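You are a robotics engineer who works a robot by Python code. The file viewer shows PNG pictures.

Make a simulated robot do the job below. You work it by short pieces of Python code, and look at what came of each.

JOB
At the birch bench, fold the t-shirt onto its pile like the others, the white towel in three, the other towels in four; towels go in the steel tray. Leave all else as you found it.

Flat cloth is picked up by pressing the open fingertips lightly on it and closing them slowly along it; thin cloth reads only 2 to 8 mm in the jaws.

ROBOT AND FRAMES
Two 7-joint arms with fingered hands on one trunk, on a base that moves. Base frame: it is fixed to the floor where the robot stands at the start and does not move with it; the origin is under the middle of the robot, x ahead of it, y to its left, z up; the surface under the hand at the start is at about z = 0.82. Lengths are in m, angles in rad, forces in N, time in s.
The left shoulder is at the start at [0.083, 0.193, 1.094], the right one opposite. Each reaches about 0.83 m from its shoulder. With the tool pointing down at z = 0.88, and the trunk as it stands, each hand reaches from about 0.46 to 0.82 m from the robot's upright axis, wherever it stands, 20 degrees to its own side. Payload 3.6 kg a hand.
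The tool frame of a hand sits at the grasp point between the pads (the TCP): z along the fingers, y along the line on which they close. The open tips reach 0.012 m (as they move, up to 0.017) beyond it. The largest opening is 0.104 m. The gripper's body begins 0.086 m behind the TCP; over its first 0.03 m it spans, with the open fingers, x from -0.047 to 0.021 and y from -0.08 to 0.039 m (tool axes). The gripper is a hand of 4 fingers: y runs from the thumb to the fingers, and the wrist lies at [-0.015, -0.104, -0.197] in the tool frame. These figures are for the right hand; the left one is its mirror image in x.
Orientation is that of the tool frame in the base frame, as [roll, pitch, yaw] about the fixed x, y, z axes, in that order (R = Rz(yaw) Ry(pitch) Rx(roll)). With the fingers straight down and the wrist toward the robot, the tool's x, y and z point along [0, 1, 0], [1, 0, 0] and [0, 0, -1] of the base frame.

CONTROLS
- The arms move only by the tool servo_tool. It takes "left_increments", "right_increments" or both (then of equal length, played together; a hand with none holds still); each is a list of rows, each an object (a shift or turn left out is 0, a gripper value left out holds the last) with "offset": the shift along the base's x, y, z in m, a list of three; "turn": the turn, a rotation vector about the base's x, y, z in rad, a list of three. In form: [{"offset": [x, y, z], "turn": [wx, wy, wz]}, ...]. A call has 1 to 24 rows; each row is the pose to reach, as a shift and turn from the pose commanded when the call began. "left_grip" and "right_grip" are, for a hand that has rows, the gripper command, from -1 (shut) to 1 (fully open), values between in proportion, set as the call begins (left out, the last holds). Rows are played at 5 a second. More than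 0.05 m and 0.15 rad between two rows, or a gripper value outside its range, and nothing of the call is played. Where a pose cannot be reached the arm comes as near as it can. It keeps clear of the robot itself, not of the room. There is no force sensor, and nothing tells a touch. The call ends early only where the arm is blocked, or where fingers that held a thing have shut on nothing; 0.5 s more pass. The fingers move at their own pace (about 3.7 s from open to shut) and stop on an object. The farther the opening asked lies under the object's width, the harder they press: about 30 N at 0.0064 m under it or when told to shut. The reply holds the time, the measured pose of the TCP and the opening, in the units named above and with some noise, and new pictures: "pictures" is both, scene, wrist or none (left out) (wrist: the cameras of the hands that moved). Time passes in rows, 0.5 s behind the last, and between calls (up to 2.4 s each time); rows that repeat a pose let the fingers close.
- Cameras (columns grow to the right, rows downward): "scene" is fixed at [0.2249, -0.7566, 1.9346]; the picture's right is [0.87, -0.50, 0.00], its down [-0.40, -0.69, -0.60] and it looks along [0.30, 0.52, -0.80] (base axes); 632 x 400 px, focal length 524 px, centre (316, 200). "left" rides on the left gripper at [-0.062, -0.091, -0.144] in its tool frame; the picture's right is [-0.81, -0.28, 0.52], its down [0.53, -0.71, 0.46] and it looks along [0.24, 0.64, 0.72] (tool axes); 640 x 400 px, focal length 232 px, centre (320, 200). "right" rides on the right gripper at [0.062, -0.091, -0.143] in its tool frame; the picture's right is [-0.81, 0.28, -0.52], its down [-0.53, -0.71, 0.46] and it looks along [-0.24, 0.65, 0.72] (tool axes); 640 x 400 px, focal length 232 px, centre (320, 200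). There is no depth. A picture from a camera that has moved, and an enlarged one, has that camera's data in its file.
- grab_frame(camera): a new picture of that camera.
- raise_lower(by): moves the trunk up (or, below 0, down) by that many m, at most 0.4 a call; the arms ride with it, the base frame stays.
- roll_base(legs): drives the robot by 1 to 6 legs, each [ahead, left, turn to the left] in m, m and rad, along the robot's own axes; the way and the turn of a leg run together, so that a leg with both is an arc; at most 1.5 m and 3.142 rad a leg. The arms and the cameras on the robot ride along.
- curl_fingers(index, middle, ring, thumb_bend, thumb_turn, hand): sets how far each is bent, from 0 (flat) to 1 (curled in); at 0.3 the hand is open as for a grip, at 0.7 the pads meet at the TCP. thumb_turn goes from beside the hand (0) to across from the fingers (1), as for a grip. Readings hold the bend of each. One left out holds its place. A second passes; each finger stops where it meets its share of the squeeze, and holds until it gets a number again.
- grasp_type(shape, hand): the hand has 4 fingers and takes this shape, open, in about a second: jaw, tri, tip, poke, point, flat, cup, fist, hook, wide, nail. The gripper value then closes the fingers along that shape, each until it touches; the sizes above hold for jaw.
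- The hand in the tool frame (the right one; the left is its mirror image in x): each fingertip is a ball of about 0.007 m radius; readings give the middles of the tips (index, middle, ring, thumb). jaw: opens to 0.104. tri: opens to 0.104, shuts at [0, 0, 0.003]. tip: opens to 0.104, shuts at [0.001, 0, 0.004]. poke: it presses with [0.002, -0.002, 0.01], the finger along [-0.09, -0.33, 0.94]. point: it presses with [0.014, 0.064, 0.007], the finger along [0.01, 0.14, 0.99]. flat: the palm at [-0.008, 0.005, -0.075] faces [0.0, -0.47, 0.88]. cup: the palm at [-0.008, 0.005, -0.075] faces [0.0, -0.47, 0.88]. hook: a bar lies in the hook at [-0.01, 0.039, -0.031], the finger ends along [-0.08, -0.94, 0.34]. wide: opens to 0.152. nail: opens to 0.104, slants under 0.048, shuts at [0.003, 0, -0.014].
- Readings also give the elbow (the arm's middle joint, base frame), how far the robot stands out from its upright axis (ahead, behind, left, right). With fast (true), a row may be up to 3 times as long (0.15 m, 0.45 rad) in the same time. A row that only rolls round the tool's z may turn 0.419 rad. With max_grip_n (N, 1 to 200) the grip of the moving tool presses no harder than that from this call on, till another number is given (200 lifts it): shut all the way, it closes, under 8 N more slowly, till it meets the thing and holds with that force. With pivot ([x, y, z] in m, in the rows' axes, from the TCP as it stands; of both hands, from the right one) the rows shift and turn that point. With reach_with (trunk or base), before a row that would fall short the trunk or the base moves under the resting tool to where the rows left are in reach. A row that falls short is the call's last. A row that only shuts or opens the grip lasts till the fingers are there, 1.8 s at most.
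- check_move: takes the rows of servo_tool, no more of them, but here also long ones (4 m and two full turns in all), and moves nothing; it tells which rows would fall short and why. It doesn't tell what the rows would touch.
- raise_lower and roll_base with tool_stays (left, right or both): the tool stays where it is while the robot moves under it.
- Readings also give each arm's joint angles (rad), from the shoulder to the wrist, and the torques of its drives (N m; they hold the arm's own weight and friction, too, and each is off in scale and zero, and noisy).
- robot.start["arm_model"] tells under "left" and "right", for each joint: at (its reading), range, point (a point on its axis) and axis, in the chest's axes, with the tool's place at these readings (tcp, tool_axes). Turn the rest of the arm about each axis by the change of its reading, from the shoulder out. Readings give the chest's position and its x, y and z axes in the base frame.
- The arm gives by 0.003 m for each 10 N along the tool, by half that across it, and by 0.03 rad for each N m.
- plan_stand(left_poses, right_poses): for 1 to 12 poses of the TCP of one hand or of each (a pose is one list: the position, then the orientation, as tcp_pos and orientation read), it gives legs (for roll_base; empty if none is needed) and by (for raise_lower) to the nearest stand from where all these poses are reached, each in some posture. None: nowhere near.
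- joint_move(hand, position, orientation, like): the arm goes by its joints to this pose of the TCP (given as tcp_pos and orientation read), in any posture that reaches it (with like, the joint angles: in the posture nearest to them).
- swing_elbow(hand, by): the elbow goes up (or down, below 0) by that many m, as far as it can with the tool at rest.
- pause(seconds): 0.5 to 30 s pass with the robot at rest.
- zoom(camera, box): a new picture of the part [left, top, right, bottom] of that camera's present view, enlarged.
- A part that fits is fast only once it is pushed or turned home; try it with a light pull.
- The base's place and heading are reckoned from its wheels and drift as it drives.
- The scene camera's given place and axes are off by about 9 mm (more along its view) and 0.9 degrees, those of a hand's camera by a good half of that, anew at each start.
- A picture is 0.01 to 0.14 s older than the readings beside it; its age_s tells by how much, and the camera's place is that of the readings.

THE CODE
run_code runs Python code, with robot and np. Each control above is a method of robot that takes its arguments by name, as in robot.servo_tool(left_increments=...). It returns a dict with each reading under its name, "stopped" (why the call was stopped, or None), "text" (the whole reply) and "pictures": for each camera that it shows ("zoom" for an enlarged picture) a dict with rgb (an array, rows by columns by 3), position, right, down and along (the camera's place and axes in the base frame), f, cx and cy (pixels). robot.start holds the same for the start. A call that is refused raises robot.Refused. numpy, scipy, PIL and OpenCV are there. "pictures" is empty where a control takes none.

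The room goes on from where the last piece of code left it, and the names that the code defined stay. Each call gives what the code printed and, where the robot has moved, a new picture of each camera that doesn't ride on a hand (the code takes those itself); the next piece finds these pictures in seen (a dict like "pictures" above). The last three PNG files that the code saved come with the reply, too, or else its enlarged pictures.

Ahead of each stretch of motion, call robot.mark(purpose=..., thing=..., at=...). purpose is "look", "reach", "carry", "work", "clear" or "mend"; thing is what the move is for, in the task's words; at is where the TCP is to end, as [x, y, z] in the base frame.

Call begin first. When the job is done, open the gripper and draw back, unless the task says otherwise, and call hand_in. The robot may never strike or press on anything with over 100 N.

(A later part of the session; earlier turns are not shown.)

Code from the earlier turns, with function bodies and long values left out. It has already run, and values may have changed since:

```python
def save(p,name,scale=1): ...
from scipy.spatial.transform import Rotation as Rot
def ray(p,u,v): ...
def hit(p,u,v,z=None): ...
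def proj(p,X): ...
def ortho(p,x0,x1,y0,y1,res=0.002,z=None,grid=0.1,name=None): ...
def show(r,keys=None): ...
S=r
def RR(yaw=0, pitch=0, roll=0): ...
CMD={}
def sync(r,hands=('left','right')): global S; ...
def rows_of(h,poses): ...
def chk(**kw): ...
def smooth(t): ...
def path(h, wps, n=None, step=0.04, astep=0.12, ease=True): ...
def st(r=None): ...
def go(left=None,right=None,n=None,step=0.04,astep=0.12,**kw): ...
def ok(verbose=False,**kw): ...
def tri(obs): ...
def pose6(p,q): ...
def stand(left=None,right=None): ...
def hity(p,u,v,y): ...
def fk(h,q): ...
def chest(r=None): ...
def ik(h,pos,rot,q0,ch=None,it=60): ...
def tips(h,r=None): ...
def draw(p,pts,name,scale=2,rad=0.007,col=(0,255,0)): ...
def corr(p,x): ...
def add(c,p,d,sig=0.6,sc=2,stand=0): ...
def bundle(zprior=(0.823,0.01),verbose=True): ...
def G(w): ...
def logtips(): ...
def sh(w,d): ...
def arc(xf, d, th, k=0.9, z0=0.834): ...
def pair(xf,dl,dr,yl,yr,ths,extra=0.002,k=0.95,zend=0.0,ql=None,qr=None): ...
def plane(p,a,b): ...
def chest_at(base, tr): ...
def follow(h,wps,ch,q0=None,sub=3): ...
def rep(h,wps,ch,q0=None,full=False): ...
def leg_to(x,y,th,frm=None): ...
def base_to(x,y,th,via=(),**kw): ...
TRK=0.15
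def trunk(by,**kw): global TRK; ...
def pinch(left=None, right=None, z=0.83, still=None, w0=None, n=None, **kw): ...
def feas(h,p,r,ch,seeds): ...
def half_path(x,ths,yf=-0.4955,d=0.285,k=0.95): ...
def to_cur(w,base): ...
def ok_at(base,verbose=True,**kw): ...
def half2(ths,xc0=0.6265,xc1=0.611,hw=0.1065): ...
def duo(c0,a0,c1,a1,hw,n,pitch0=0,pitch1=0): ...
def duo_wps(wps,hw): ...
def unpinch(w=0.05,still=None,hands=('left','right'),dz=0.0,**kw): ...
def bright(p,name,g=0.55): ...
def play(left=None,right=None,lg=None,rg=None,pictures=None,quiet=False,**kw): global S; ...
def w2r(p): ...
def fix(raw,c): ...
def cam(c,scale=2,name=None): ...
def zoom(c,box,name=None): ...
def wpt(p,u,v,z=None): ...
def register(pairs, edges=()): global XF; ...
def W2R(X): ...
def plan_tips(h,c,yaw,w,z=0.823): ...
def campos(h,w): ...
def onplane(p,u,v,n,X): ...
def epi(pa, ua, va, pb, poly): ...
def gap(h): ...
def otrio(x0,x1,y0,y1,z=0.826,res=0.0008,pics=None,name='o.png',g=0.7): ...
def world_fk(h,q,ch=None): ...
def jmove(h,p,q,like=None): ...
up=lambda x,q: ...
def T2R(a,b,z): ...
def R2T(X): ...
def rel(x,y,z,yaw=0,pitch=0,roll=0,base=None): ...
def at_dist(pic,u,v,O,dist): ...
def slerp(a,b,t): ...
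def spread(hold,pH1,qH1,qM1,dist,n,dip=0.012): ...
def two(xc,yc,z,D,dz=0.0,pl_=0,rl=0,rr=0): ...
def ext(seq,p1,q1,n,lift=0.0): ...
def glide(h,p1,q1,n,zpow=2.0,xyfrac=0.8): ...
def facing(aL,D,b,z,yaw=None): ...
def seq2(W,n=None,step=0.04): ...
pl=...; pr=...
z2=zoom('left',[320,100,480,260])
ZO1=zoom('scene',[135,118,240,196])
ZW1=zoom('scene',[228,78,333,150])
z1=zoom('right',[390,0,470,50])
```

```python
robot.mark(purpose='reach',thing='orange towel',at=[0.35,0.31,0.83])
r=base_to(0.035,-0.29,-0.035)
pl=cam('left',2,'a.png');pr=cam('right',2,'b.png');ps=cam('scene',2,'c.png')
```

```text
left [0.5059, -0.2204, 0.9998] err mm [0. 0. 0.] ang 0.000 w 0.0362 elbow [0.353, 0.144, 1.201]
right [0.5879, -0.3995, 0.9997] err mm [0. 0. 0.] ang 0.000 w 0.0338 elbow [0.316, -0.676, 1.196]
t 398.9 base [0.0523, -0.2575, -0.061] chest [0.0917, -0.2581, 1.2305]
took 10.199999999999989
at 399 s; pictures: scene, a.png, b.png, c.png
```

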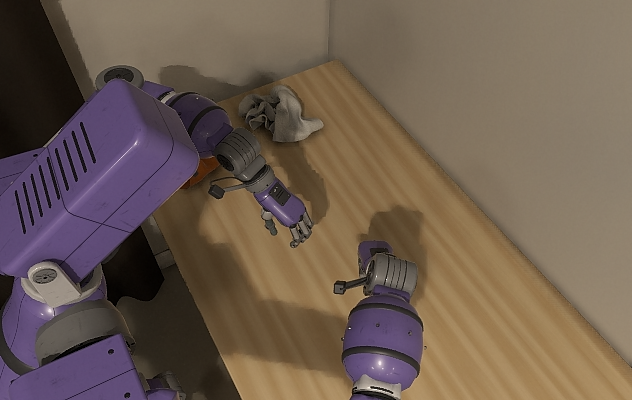

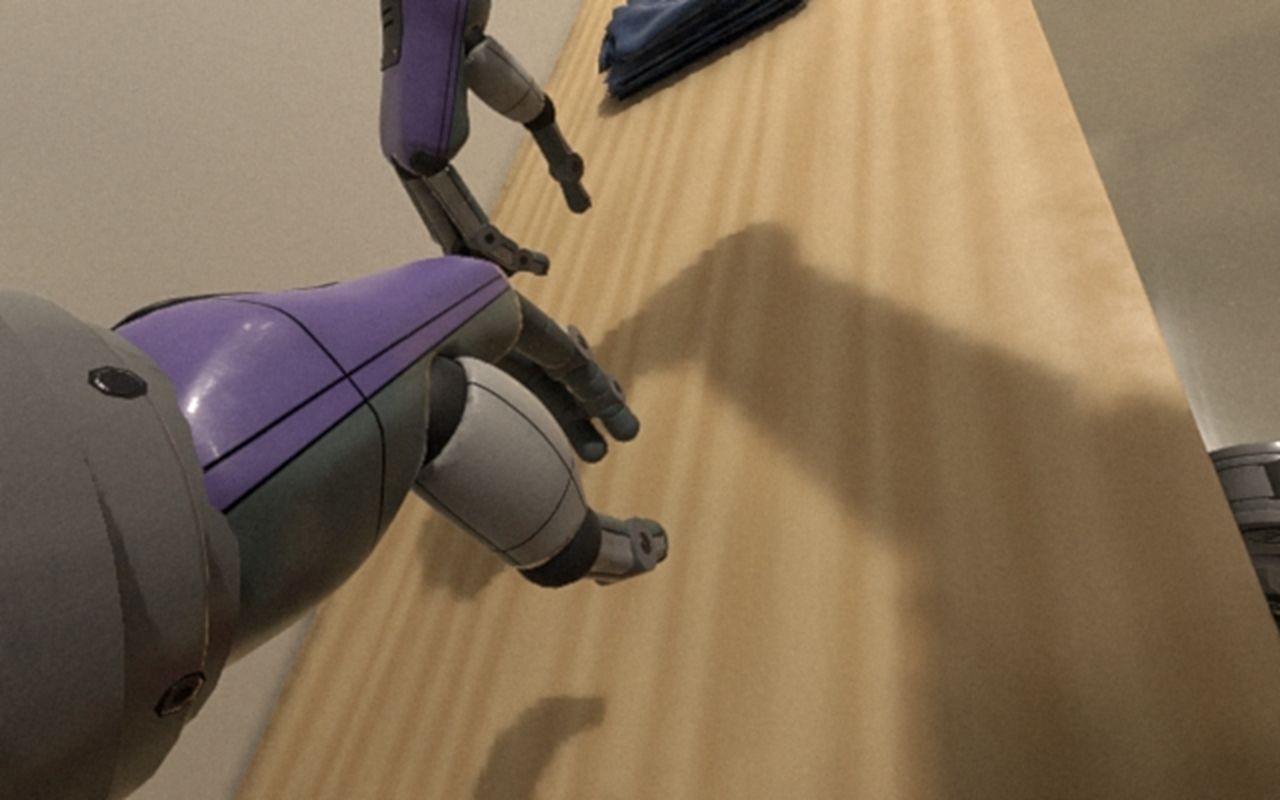

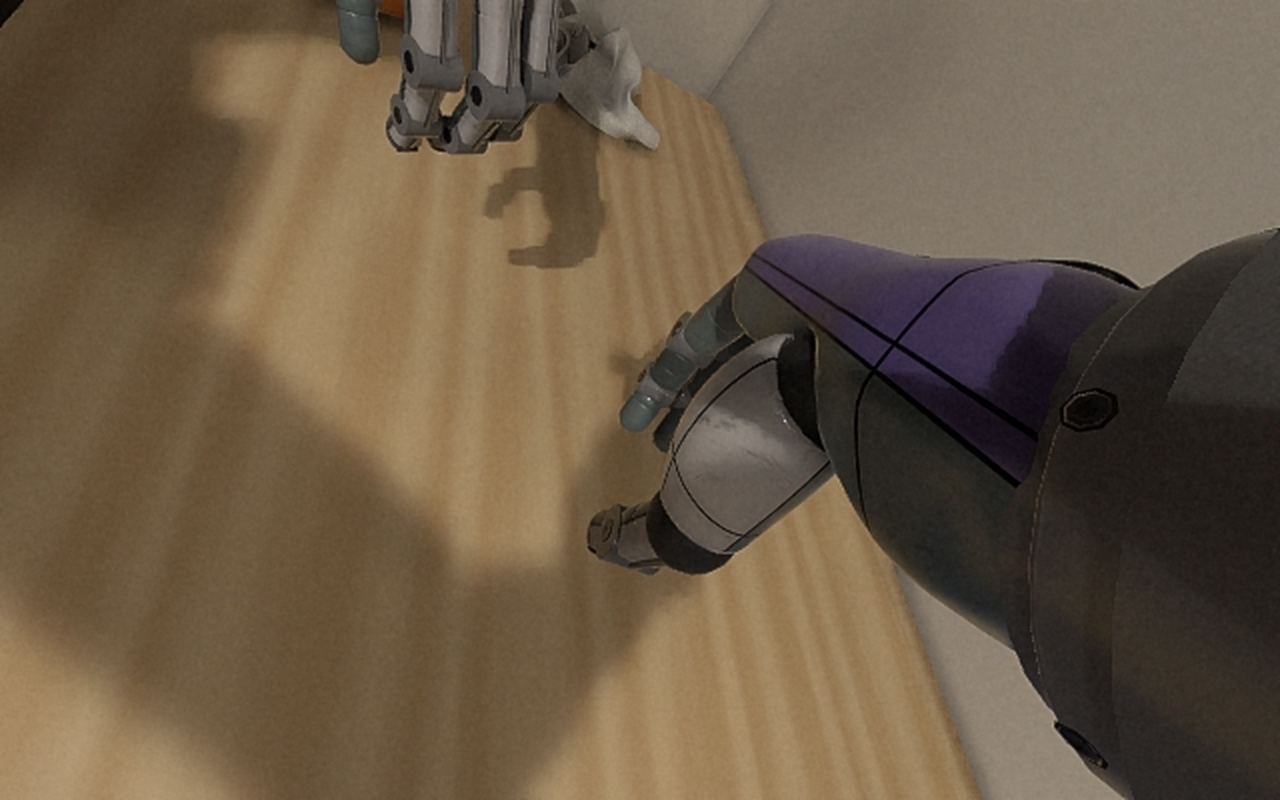

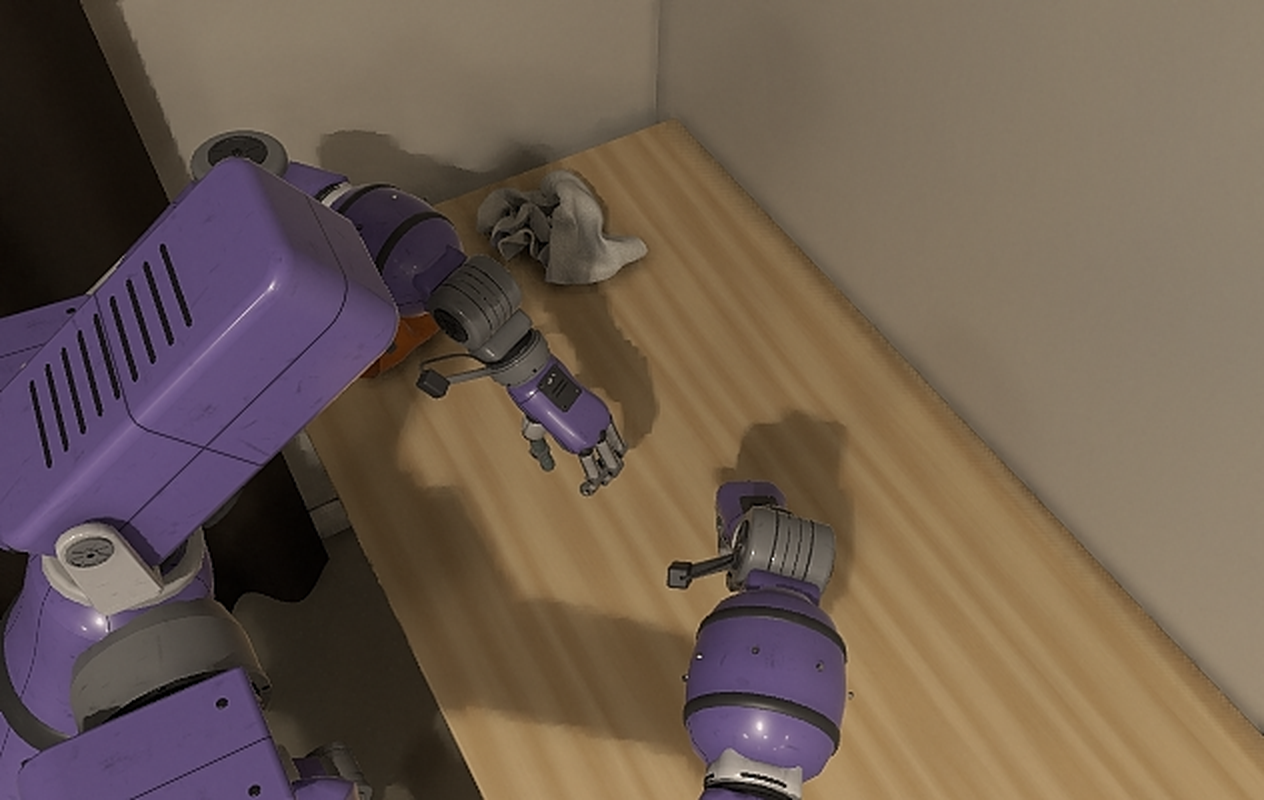

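```python
Cc=wpt(ps,676,120,0.821); Wt=wpt(ps,647,253,0.825)
F1=wpt(ps,350,525,0.821);F2=wpt(ps,482,798,0.821); Bk=wpt(ps,1262,735,0.821)
print(Cc,Wt,F1,F2,Bk)
dF=(F2-F1)/np.linalg.norm(F2-F1); dB=(Bk-Cc)/np.linalg.norm(Bk-Cc)
register([(Cc,pr,709,102),(Wt,pr,657,148)],[(F1,dF,pl,1034,2),(F1,dF,pl,1208,448),(F1,dF,pl,1278,622),(Cc,dB,pr,976,795),(Cc,dB,pl,588,2),(Cc,dB,pl,238,798)])
D1=W2R(wpt(ZO1,263,391,0.823));print(D1)
```

```text
[1.02985949 0.4368982  0.821     ] [0.82284081 0.18878251 0.825     ] [ 0.26780087 -0.02615236  0.821     ] [ 0.2651085  -0.40295259  0.821     ] [ 1.02209784 -0.77139989  0.821     ]
XF [ 0.0374  0.0186 -0.0623] [ 4.9  1.6 -1.2 -2.2  0.3 -1.  -0.6  2.4  4.1  2.2 -2. ]
[0.39660935 0.33156585 0.823     ]
at 399 s; pictures: none, as the robot has not moved
```

```python
A=path('left',[((0.50,0.0,1.0),RR(-30)),((0.45,0.19,0.98),RR(0)),((0.405,0.305,0.925),RR(16))],step=0.045,astep=0.14)
print(len(A),rep('left',A,chest(),full=True))
if ok(True,left=A):
    robot.mark(purpose='reach',thing='orange towel',at=[0.405,0.315,0.83])
    r=play(A,lg=G(0.036))
    pl=cam('left',2,'a.png'); bright(pl,'a.png',0.7)
```

```text
[ 0.5  -0.18  1.  ] 0.000 [ 1.87  1.02 -1.53  2.14  1.36 -0.92  0.22] [0.32 0.17 1.2 ]
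    [ 0.5  -0.14  1.  ] 0.000 [ 1.86  1.15 -1.53  2.18  1.34 -0.92  0.26] [0.29 0.2  1.21]
    [ 0.5  -0.09  1.  ] 0.000 [ 1.85  1.28 -1.53  2.21  1.33 -0.91  0.28] [0.26 0.22 1.21]
    [ 0.5  -0.05  1.  ] 0.000 [ 1.85  1.39 -1.53  2.22  1.33 -0.89  0.29] [0.22 0.23 1.21]
    [ 0.5  -0.01  1.  ] 0.000 [ 1.85  1.5  -1.53  2.2   1.34 -0.88  0.29] [0.19 0.24 1.22]
    [0.49 0.03 1.  ] 0.000 [ 1.84  1.61 -1.54  2.21  1.33 -0.86  0.31] [0.16 0.24 1.22]
    [0.48 0.07 0.99] 0.000 [ 1.82  1.71 -1.56  2.19  1.32 -0.83  0.32] [0.13 0.25 1.23]
    [0.47 0.12 0.99] 0.000 [ 1.81  1.79 -1.57  2.17  1.32 -0.8   0.32] [0.1  0.25 1.23]
    [0.46 0.16 0.98] 0.000 [ 1.81  1.87 -1.59  2.12  1.32 -0.77  0.33] [0.08 0.24 1.23]
    [0.45 0.2  0.98] 0.000 [ 1.8   1.92 -1.61  2.07  1.32 -0.74  0.33] [0.06 0.24 1.24]
    [0.43 0.23 0.96] 0.000 [ 1.79  1.96 -1.67  2.    1.32 -0.67  0.33] [0.05 0.24 1.24]
    [0.42 0.27 0.94] 0.000 [ 1.78  1.98 -1.73  1.92  1.32 -0.6   0.33] [0.04 0.24 1.24]
    [0.4  0.3  0.92] 0.000 [ 1.77  1.99 -1.79  1.83  1.34 -0.54  0.33] [0.04 0.24 1.24]
13 ok ok ok ok ok ok ok ok ok ok ok ok ok
left [0.4051, 0.3052, 0.9253] err mm [0.1 0.2 0.3] ang 0.006 w 0.037 elbow [0.04, 0.236, 1.237]
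right [0.5878, -0.3994, 0.9996] err mm [-0.1  0.1 -0.1] ang 0.000 w 0.0338 elbow [0.315, -0.675, 1.196]
t 402.0 base [0.0524, -0.2574, -0.061] chest [0.0913, -0.258, 1.2317]
at 402 s; pictures: scene, a.png
```

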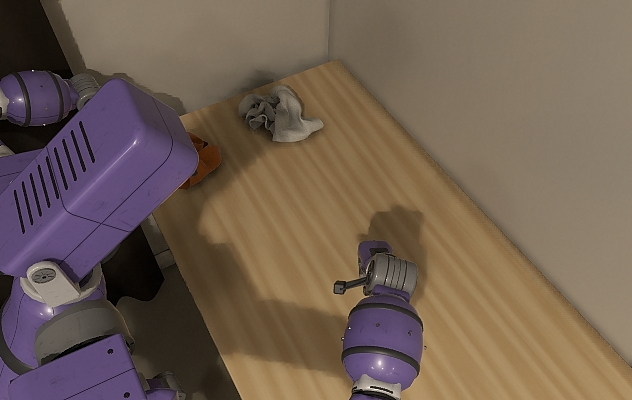

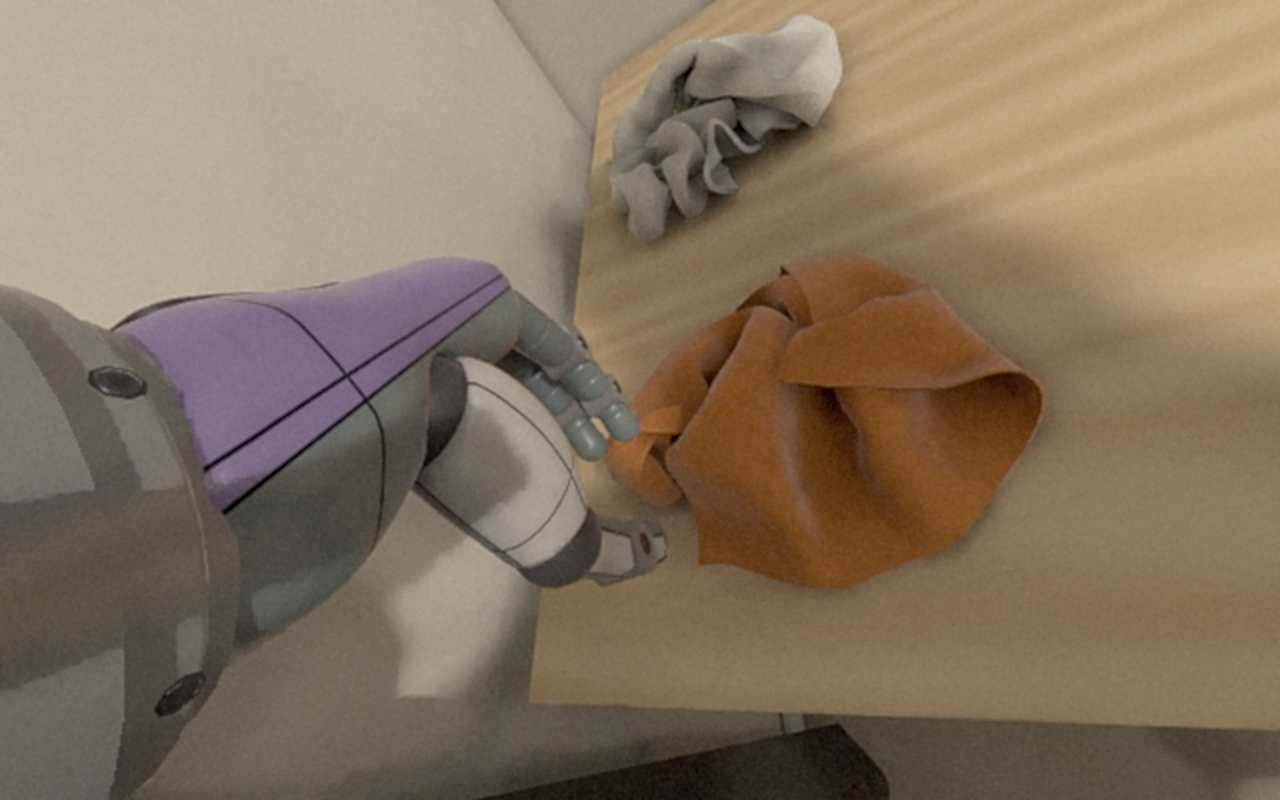

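```python
zo=zoom('left',[295,120,535,305]); bright(zo,'a.png',0.6)
ZW2=zoom('left',[290,0,450,125]); bright(ZW2,'b.png',0.8)
PL_O=pl
register([(wpt(ZO1,263,391,0.823),pl,700,564),(wpt(ps,236,277,0.821),pl,530,703),(Cc,pl,603,78),(Cc,pr,709,102)],[(F1,dF,pl,1278,730)])
def refix(p): return fix(p['raw'],'scene') if 'raw' in p else None
ZO1r=refix(ZO1);ZW1r=refix(ZW1)
print('D1',tri([(ZO1r,263/2,391/2),(pl,700/2,564/2)]),hit(pl,350,282,0.823))
print('D2',tri([(ZO1r,587/2,347/2),(pl,779/2,380/2)]))
print('E1',tri([(ZW1r,333/2,585/2),(pl,737/2,190/2)]))
print('E2',tri([(ZW1r,541/2,697/2),(pl,812/2,126/2)]))
otrio(0.33,0.62,0.12,0.46,0.824,0.0006,pics=[pl,ZO1r])
```

```text
XF [ 0.0407 -0.0003 -0.0436] [ 1.2  1.4 -0.6 -1.4 -2.1  1.4  4.1  1.1  0.3  0.9]
D1 (array([0.395 , 0.3205, 0.8223]), [array([ 1.2, -1.2]), array([0.4, 0.8])]) [0.39574317 0.3205185  0.823     ]
D2 (array([0.4676, 0.2489, 0.8621]), [array([-0.2,  0.4]), array([-0.2, -0.2])])
E1 (array([0.686 , 0.2484, 0.8254]), [array([-0.1,  1.6]), array([-0.4, -0.3])])
E2 (array([0.7103, 0.1799, 0.8288]), [array([-0.2,  2.2]), array([-0.6, -0.4])])
at 402 s; pictures: a.png, b.png, o.png
```

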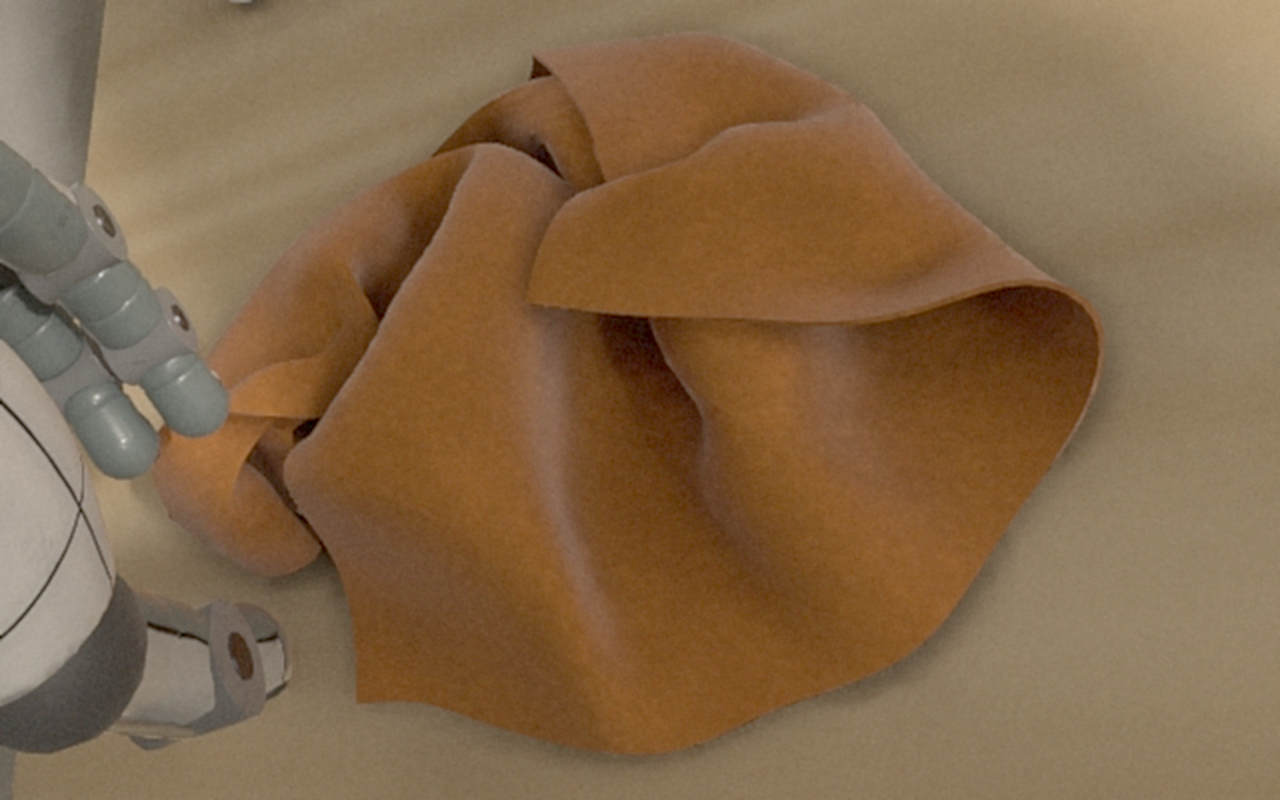

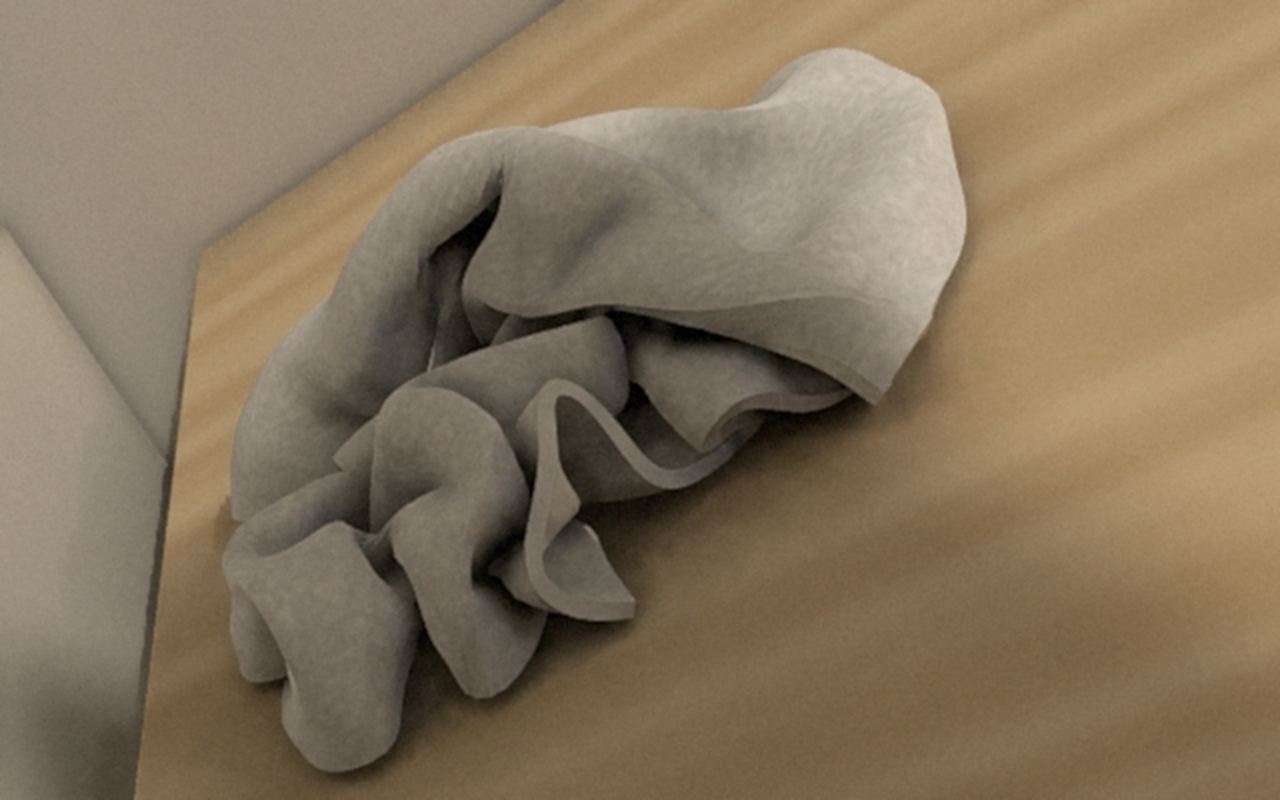

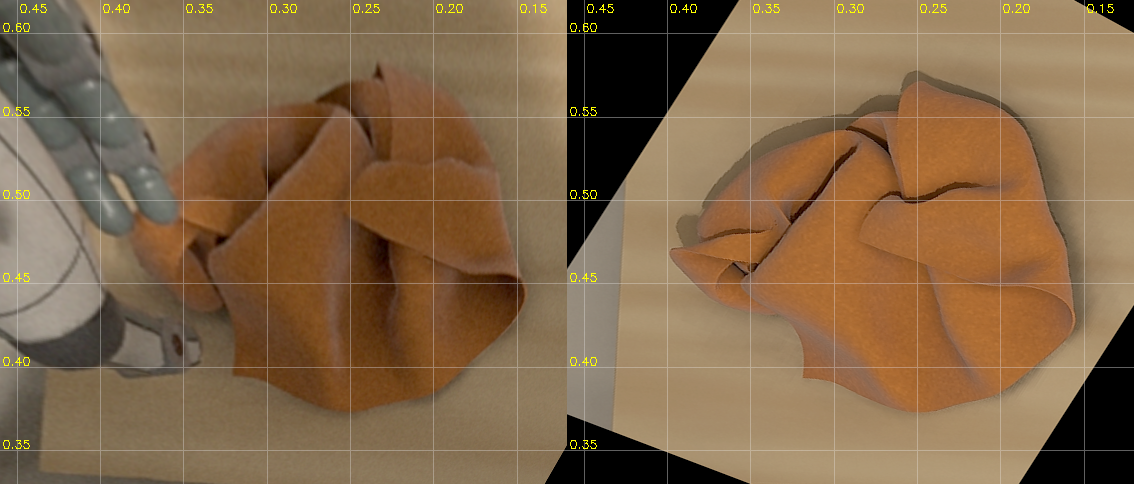

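```python
g=np.array([0.4165,0.300,0.833]);q=RR(30)
A=glide('left',g+[0,0,0.01],q,4,1.0,0.75)+[(g,q)]
print(rep('left',A,chest(),full=True))
if ok(True,left=A):
    robot.mark(purpose='reach',thing='orange towel',at=[float(x) for x in g])
    r=play(A)
    if not r.get('bad'):
        r=pinch(True,None,z=0.830,max_grip_n=15); print(gap('left'))
        robot.mark(purpose='carry',thing='orange towel',at=[0.43,0.27,0.90])
        r=play([(g+[0,0,0.012],q),(g+[0.004,-0.006,0.035],q),(g+[0.012,-0.018,0.065],q)]); print(gap('left'))
    pl=cam('left',2,'a.png'); bright(pl,'a.png',0.7); z1=zoom('left',[260,170,420,310]); bright(z1,'b.png',0.6)
```

```text
[0.41 0.3  0.9 ] 0.000 [ 1.78  1.95 -1.86  1.83  1.13 -0.51  0.59] [0.05 0.24 1.23]
    [0.41 0.3  0.88] 0.000 [ 1.83  1.91 -1.95  1.83  0.94 -0.53  0.83] [0.06 0.24 1.22]
    [0.42 0.3  0.86] 0.000 [ 1.89  1.86 -2.06  1.82  0.78 -0.55  1.06] [0.07 0.24 1.22]
    [0.42 0.3  0.84] 0.000 [ 1.91  1.82 -2.15  1.78  0.69 -0.5   1.16] [0.09 0.24 1.21]
    [0.42 0.3  0.83] 0.000 [ 1.92  1.8  -2.19  1.75  0.65 -0.48  1.22] [0.09 0.24 1.21]
ok ok ok ok ok
left [0.4164, 0.3004, 0.8336] err mm [-0.1  0.4  0.6] ang 0.007 w 0.037 elbow [0.092, 0.245, 1.211]
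right [0.5877, -0.3993, 1.0] err mm [-0.2  0.2  0.3] ang 0.000 w 0.0338 elbow [0.315, -0.675, 1.197]
t 403.4 base [0.0523, -0.2574, -0.061] chest [0.0911, -0.2579, 1.2317]
left [0.4165, 0.2996, 0.8326] err mm [ 0.  -0.4  2.6] ang 0.006 w 0.0 elbow [0.093, 0.245, 1.211]
right [0.5874, -0.3997, 0.9999] err mm [-0.5 -0.2  0.2] ang 0.000 w 0.0338 elbow [0.315, -0.675, 1.196]
t 405.9 base [0.0523, -0.2574, -0.061] chest [0.0907, -0.2584, 1.2316]
[0.0105 0.0102 0.0065 0.0029]
left [0.4281, 0.2822, 0.8979] err mm [-0.4  0.2 -0.1] ang 0.006 w 0.0 elbow [0.068, 0.242, 1.22]
right [0.5878, -0.3991, 0.9999] err mm [-0.1  0.4  0.2] ang 0.002 w 0.0338 elbow [0.315, -0.675, 1.196]
t 407.3 base [0.0523, -0.2574, -0.061] chest [0.0916, -0.2576, 1.2306]
[0.0109 0.0143 0.0092 0.0094]
at 409 s; pictures: scene, a.png, b.png
```

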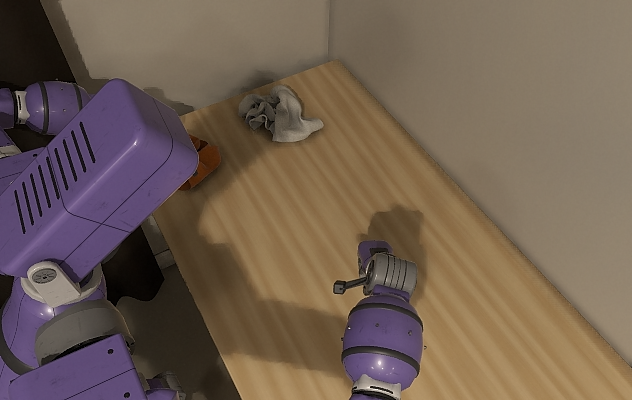

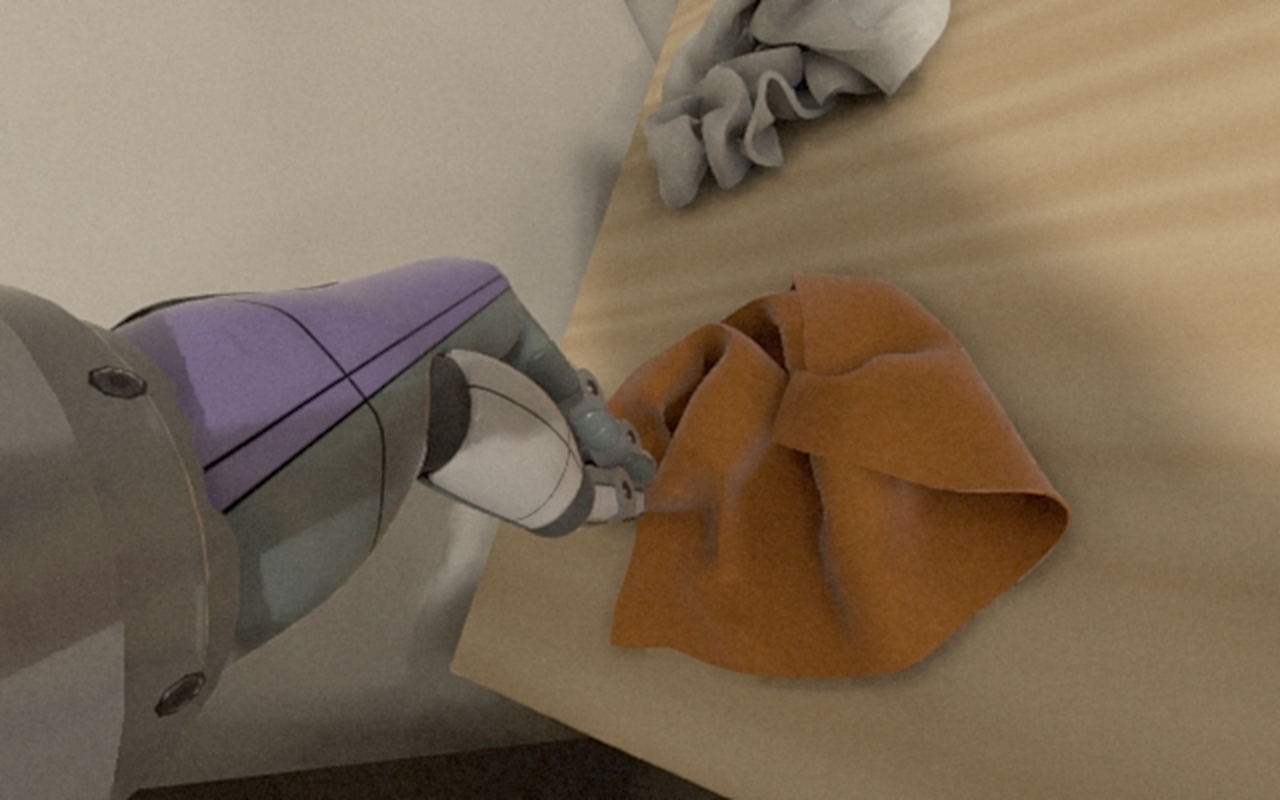

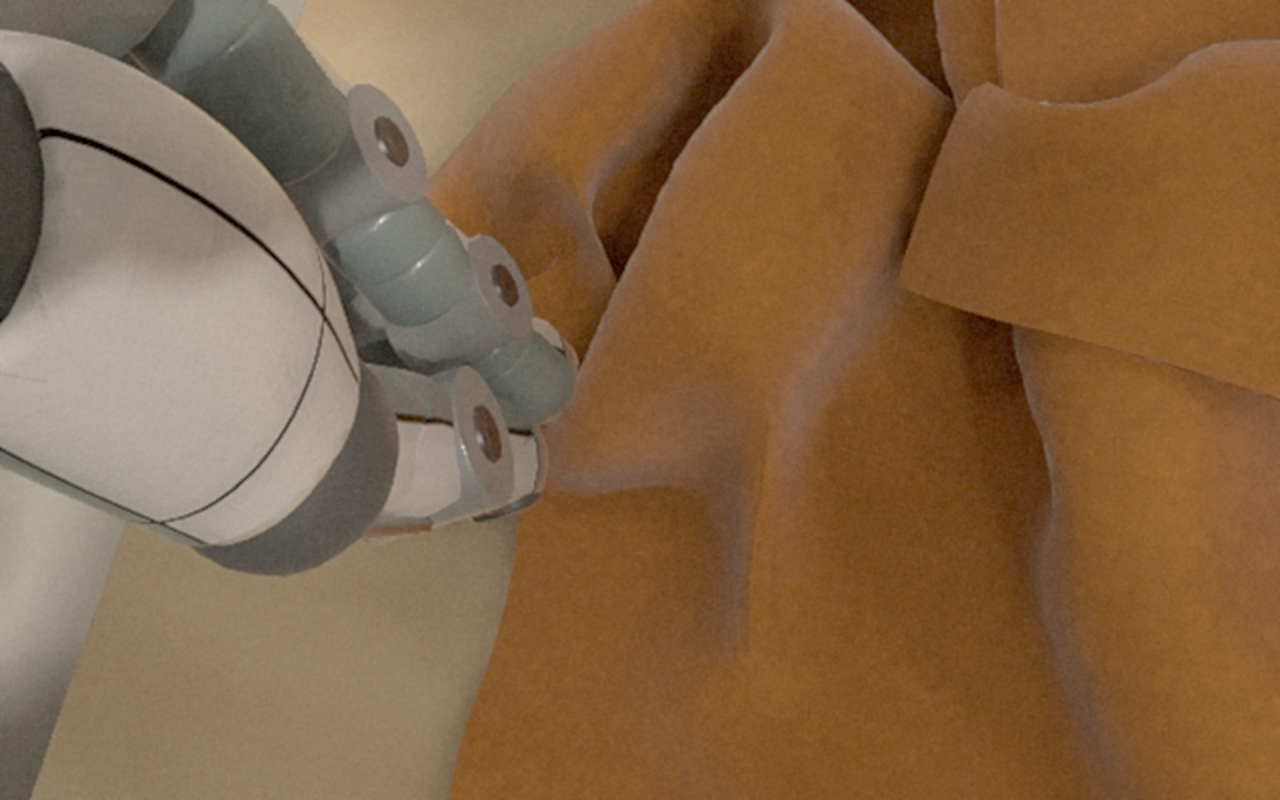

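```python
for u,v in[(611,644),(668,648),(720,667),(790,677),(617,597),(633,560),(638,520)]: print(u,v,hit(pl,u/2,v/2,0.823).round(4))
otrio(0.33,0.62,0.12,0.46,0.824,0.0006,pics=[pl,PL_O])
z1=zoom('left',[280,230,420,350]); bright(z1,'b.png',0.6)
print(S['left_fingertips'],S['right_fingertips'],S['right_gripper_width'])
```

```text
611 644 [0.3693 0.3252 0.823 ]
668 648 [0.3723 0.2934 0.823 ]
720 667 [0.3689 0.2673 0.823 ]
790 677 [0.3704 0.2376 0.823 ]
617 597 [0.391  0.3264 0.823 ]
633 560 [0.41   0.3202 0.823 ]
638 520 [0.4312 0.3211 0.823 ]
[[-0.005, 0.0032, 0.0038], [0.0115, 0.0034, 0.0041], [0.0284, 0.0026, -0.0005], [0.0007, -0.006, 0.0047]] [[0.0054, 0.0248, 0.0048], [-0.0108, 0.0246, 0.0044], [-0.0269, 0.0247, 0.0001], [0.0003, -0.0267, 0.0031]] 0.0338
at 411 s; pictures: o.png, b.png
```

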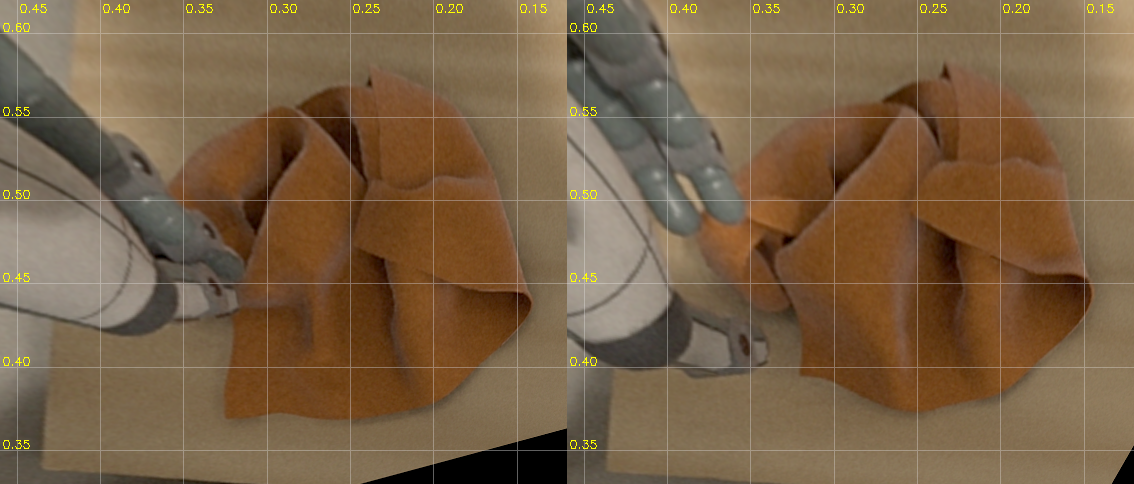

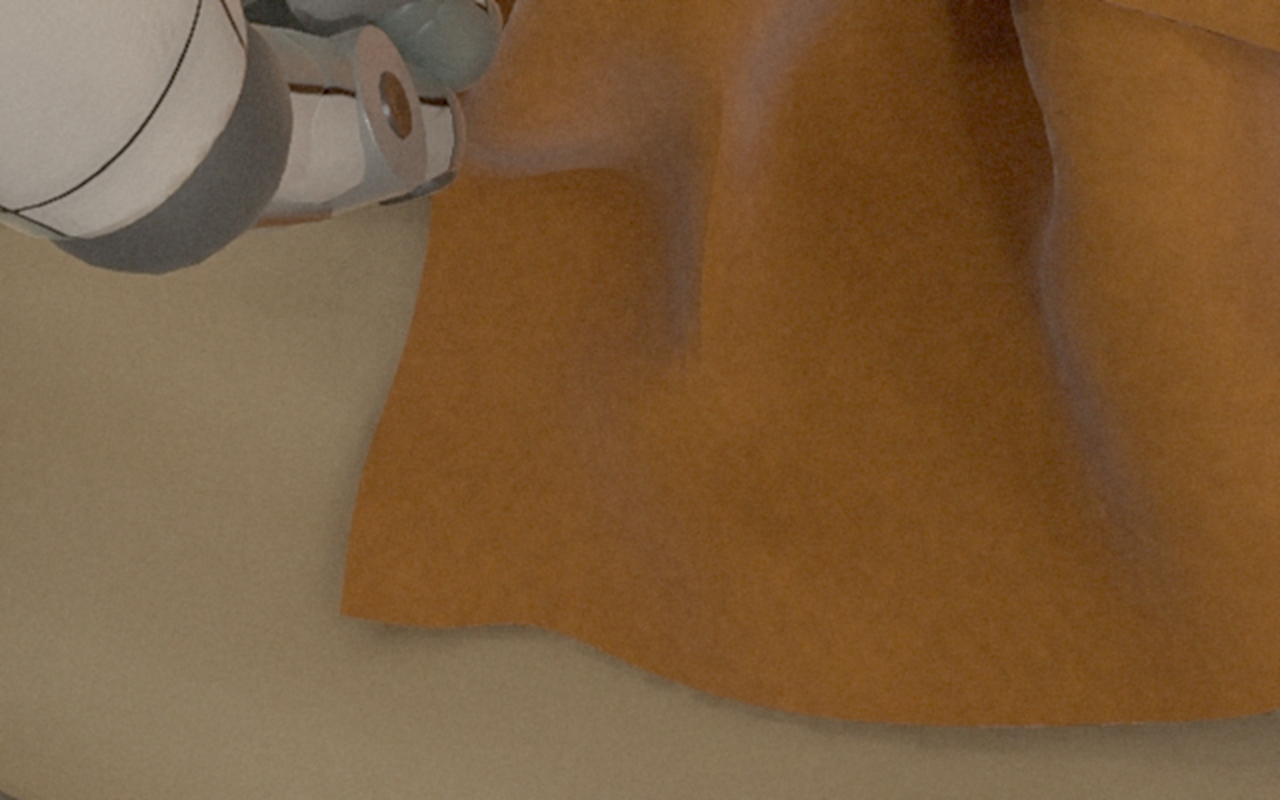

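```python
g=np.array([0.401,0.302,0.832]);q=RR(25,3)
p0,q0=CMD['left']
A=[(p0*(1-t)+(g+[0,0,0.03])*t,slerp(q0,q,t)) for t in(0.2,0.4,0.6,0.8,1.0)]+[(g+[0,0,0.018],q),(g+[0,0,0.008],q),(g,q)]
if ok(True,left=A):
    robot.mark(purpose='mend',thing='orange towel',at=[float(x) for x in g])
    r=play(A,lg=G(0.036)); print(tips('left').round(4))
    bright(cam('left',0),'c.png',0.7)
    if not r.get('bad') and S['left_gripper_width']>0.03:
        r=pinch(True,None,z=0.829,max_grip_n=15); print(gap('left'),S['left_fingertips'])
    pl=cam('left',2,'a.png'); bright(pl,'a.png',0.7); z1=zoom('left',[260,190,420,330]); bright(z1,'b.png',0.6)
```

```text
left [0.4008, 0.3015, 0.8339] err mm [-0.2 -0.5  1.9] ang 0.003 w 0.0345 elbow [0.065, 0.2409, 1.204]
right [0.5875, -0.3995, 1.0] err mm [-0.4  0.   0.3] ang 0.002 w 0.0338 elbow [0.315, -0.675, 1.196]
t 415.1 base [0.0523, -0.2574, -0.061] chest [0.091, -0.2582, 1.2312]
[[0.4262 0.3066 0.8316]
 [0.4183 0.322  0.831 ]
 [0.4121 0.3374 0.835 ]
 [0.3769 0.2904 0.8301]]
left [0.4015, 0.2997, 0.833] err mm [ 0.5 -2.3  4. ] ang 0.003 w 0.0 elbow [0.066, 0.241, 1.203]
right [0.5872, -0.4001, 1.0] err mm [-0.7 -0.6  0.3] ang 0.000 w 0.0338 elbow [0.315, -0.675, 1.196]
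t 417.6 base [0.0524, -0.2574, -0.063] chest [0.0907, -0.2588, 1.2312]
[0.0087 0.0092 0.0029 0.0041] [[-0.0057, -0.0021, 0.002], [0.0105, -0.0009, 0.0037], [0.0285, -0.0011, 0.0006], [0.0023, -0.005, 0.004]]
at 418 s; pictures: scene, c.png, a.png, b.png
```

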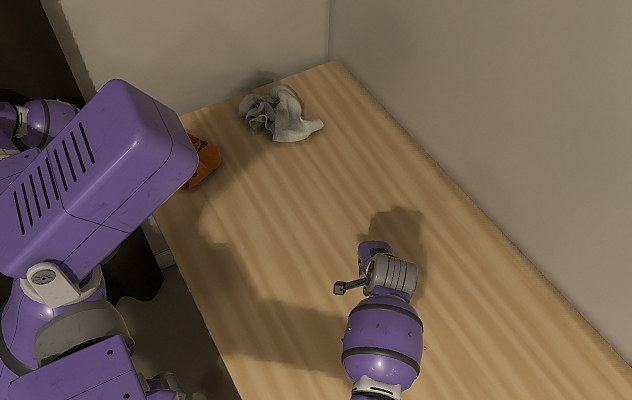

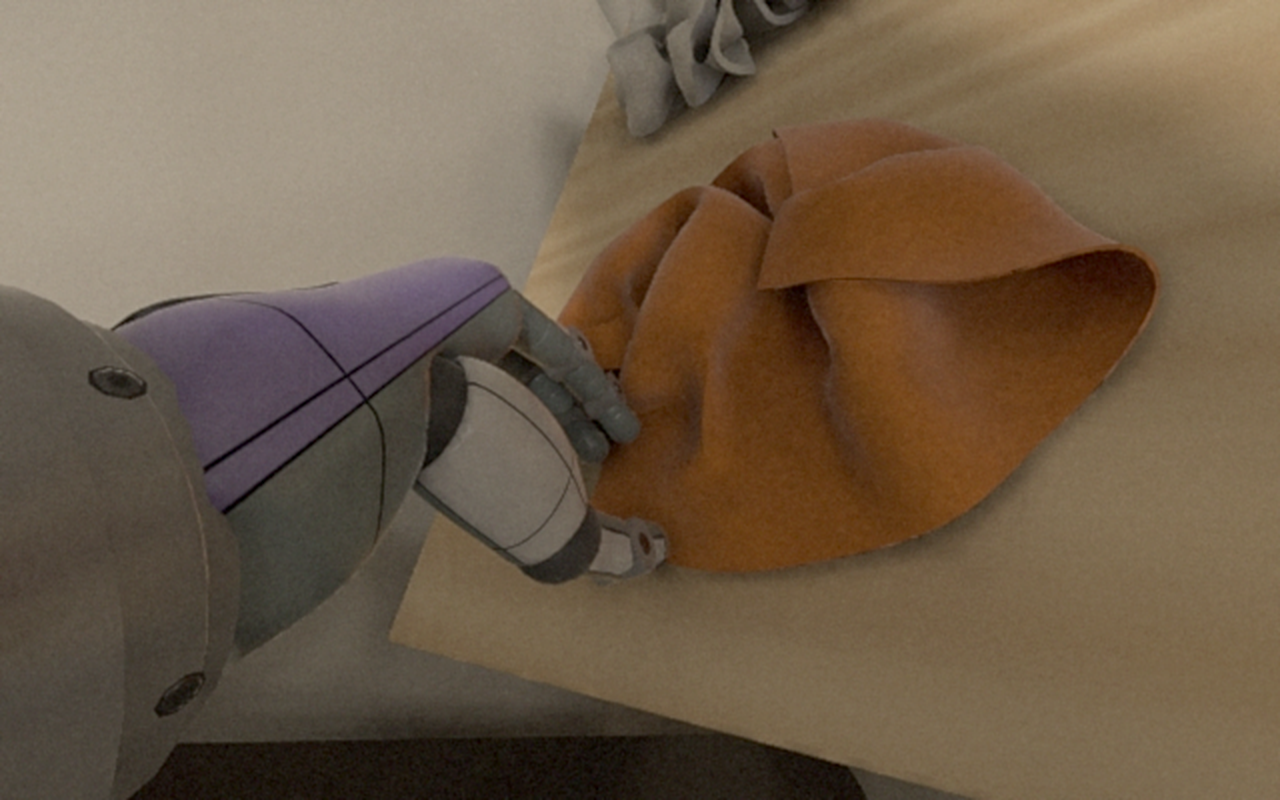

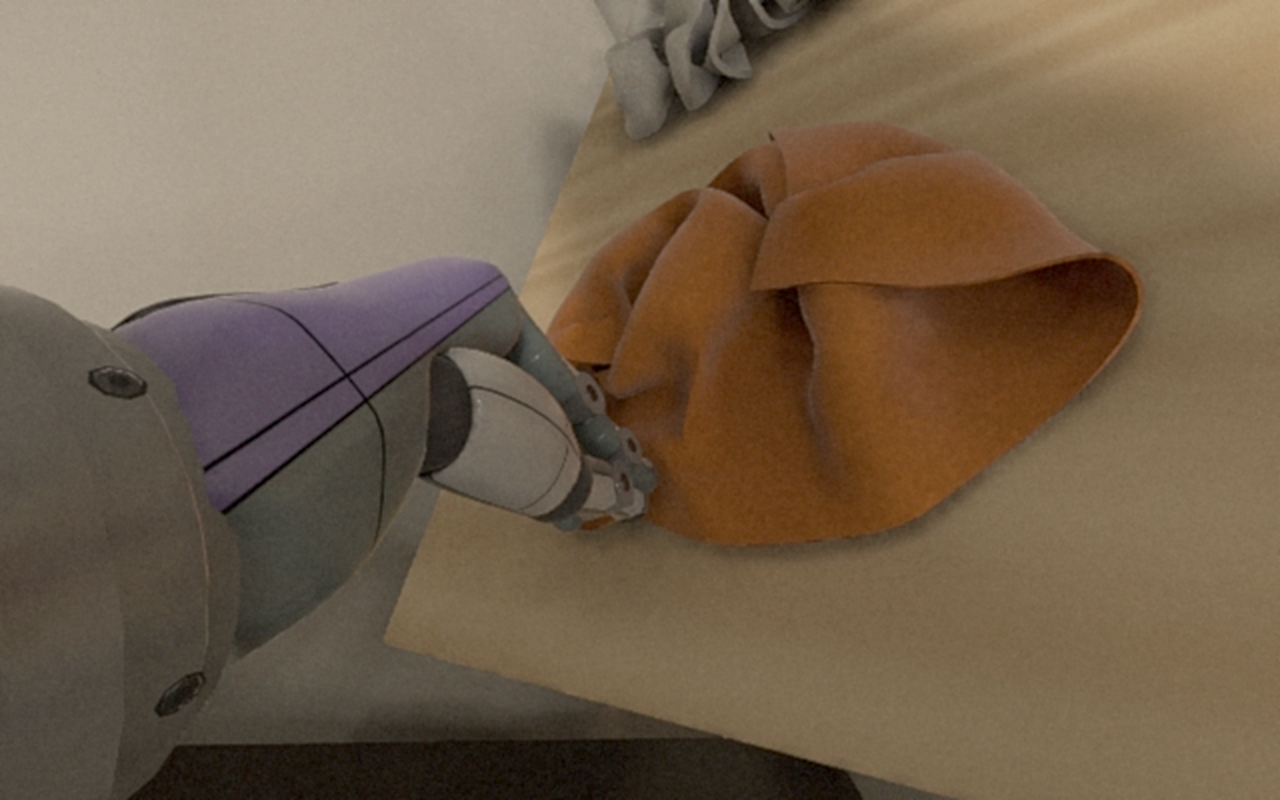

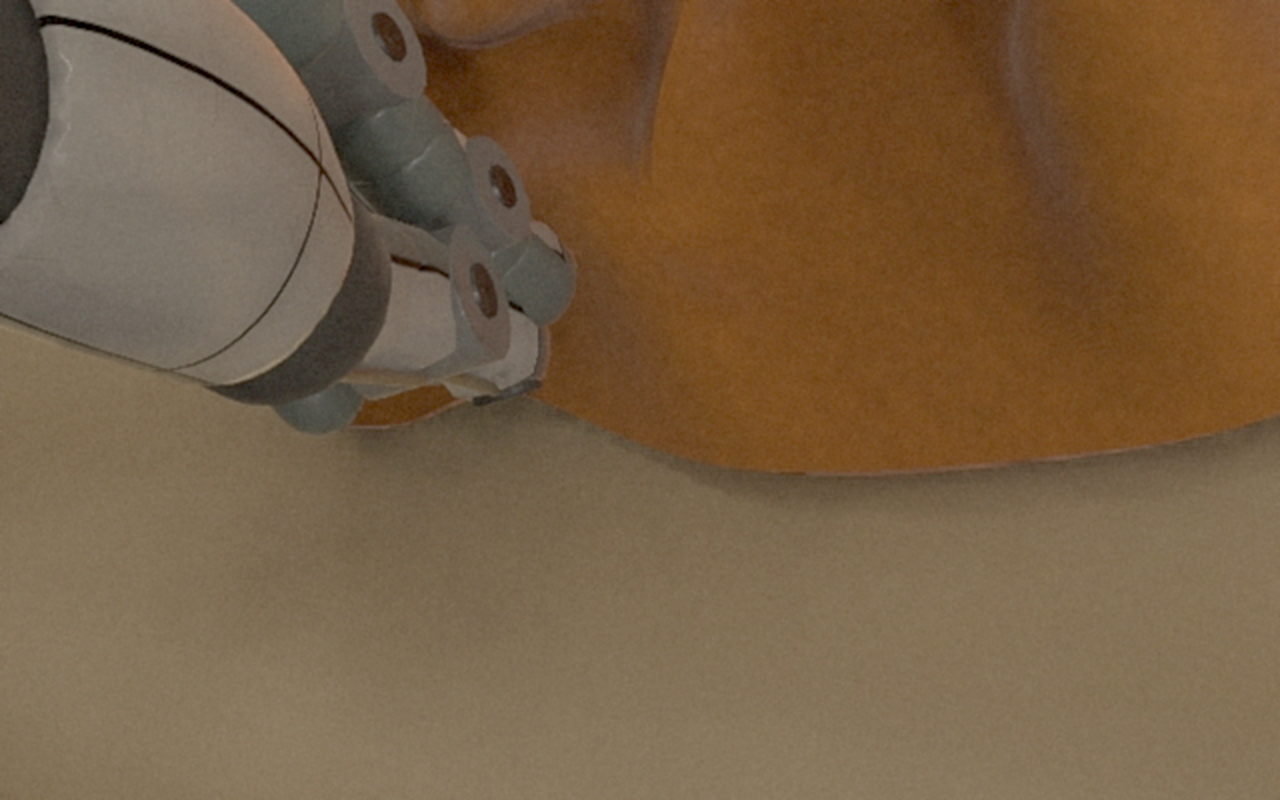

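```python
g=np.array([0.401,0.302,0.831])
A=[(g,RR(25,3.5))]*6+[(g,RR(25,3.0)),(g-[0,0,0.002],RR(25,2.2))]
robot.mark(purpose='mend',thing='orange towel',at=[float(x) for x in g])
r=play(A,lg=G(0.044)); print(tips('left').round(4),S['left_fingertips'],np.degrees((CMD['left'][1].inv()*Rot.from_euler('xyz',S['left_orientation'])).as_rotvec()).round(2))
pl=cam('left',0); bright(pl,'a.png',0.7); z1=zoom('left',[260,190,420,330]); bright(z1,'b.png',0.6)
```

```text
left [0.4037, 0.3021, 0.8328] err mm [2.7 0.1 3.8] ang 0.006 w 0.0425 elbow [0.07, 0.242, 1.2059]
right [0.5877, -0.3997, 0.9999] err mm [-0.2 -0.2  0.2] ang 0.000 w 0.0338 elbow [0.315, -0.675, 1.196]
t 419.9 base [0.0524, -0.2574, -0.061] chest [0.0912, -0.2583, 1.2313]
[[0.4323 0.3084 0.8301]
 [0.4264 0.3247 0.831 ]
 [0.4196 0.3387 0.8342]
 [0.3787 0.2918 0.8303]] [[-0.0063, 0.0285, 0.0039], [0.011, 0.03, 0.0031], [0.0266, 0.0298, 0.0], [0.0011, -0.0271, 0.0013]] [-0.3   0.11  0.18]
at 420 s; pictures: scene, a.png, b.png
```

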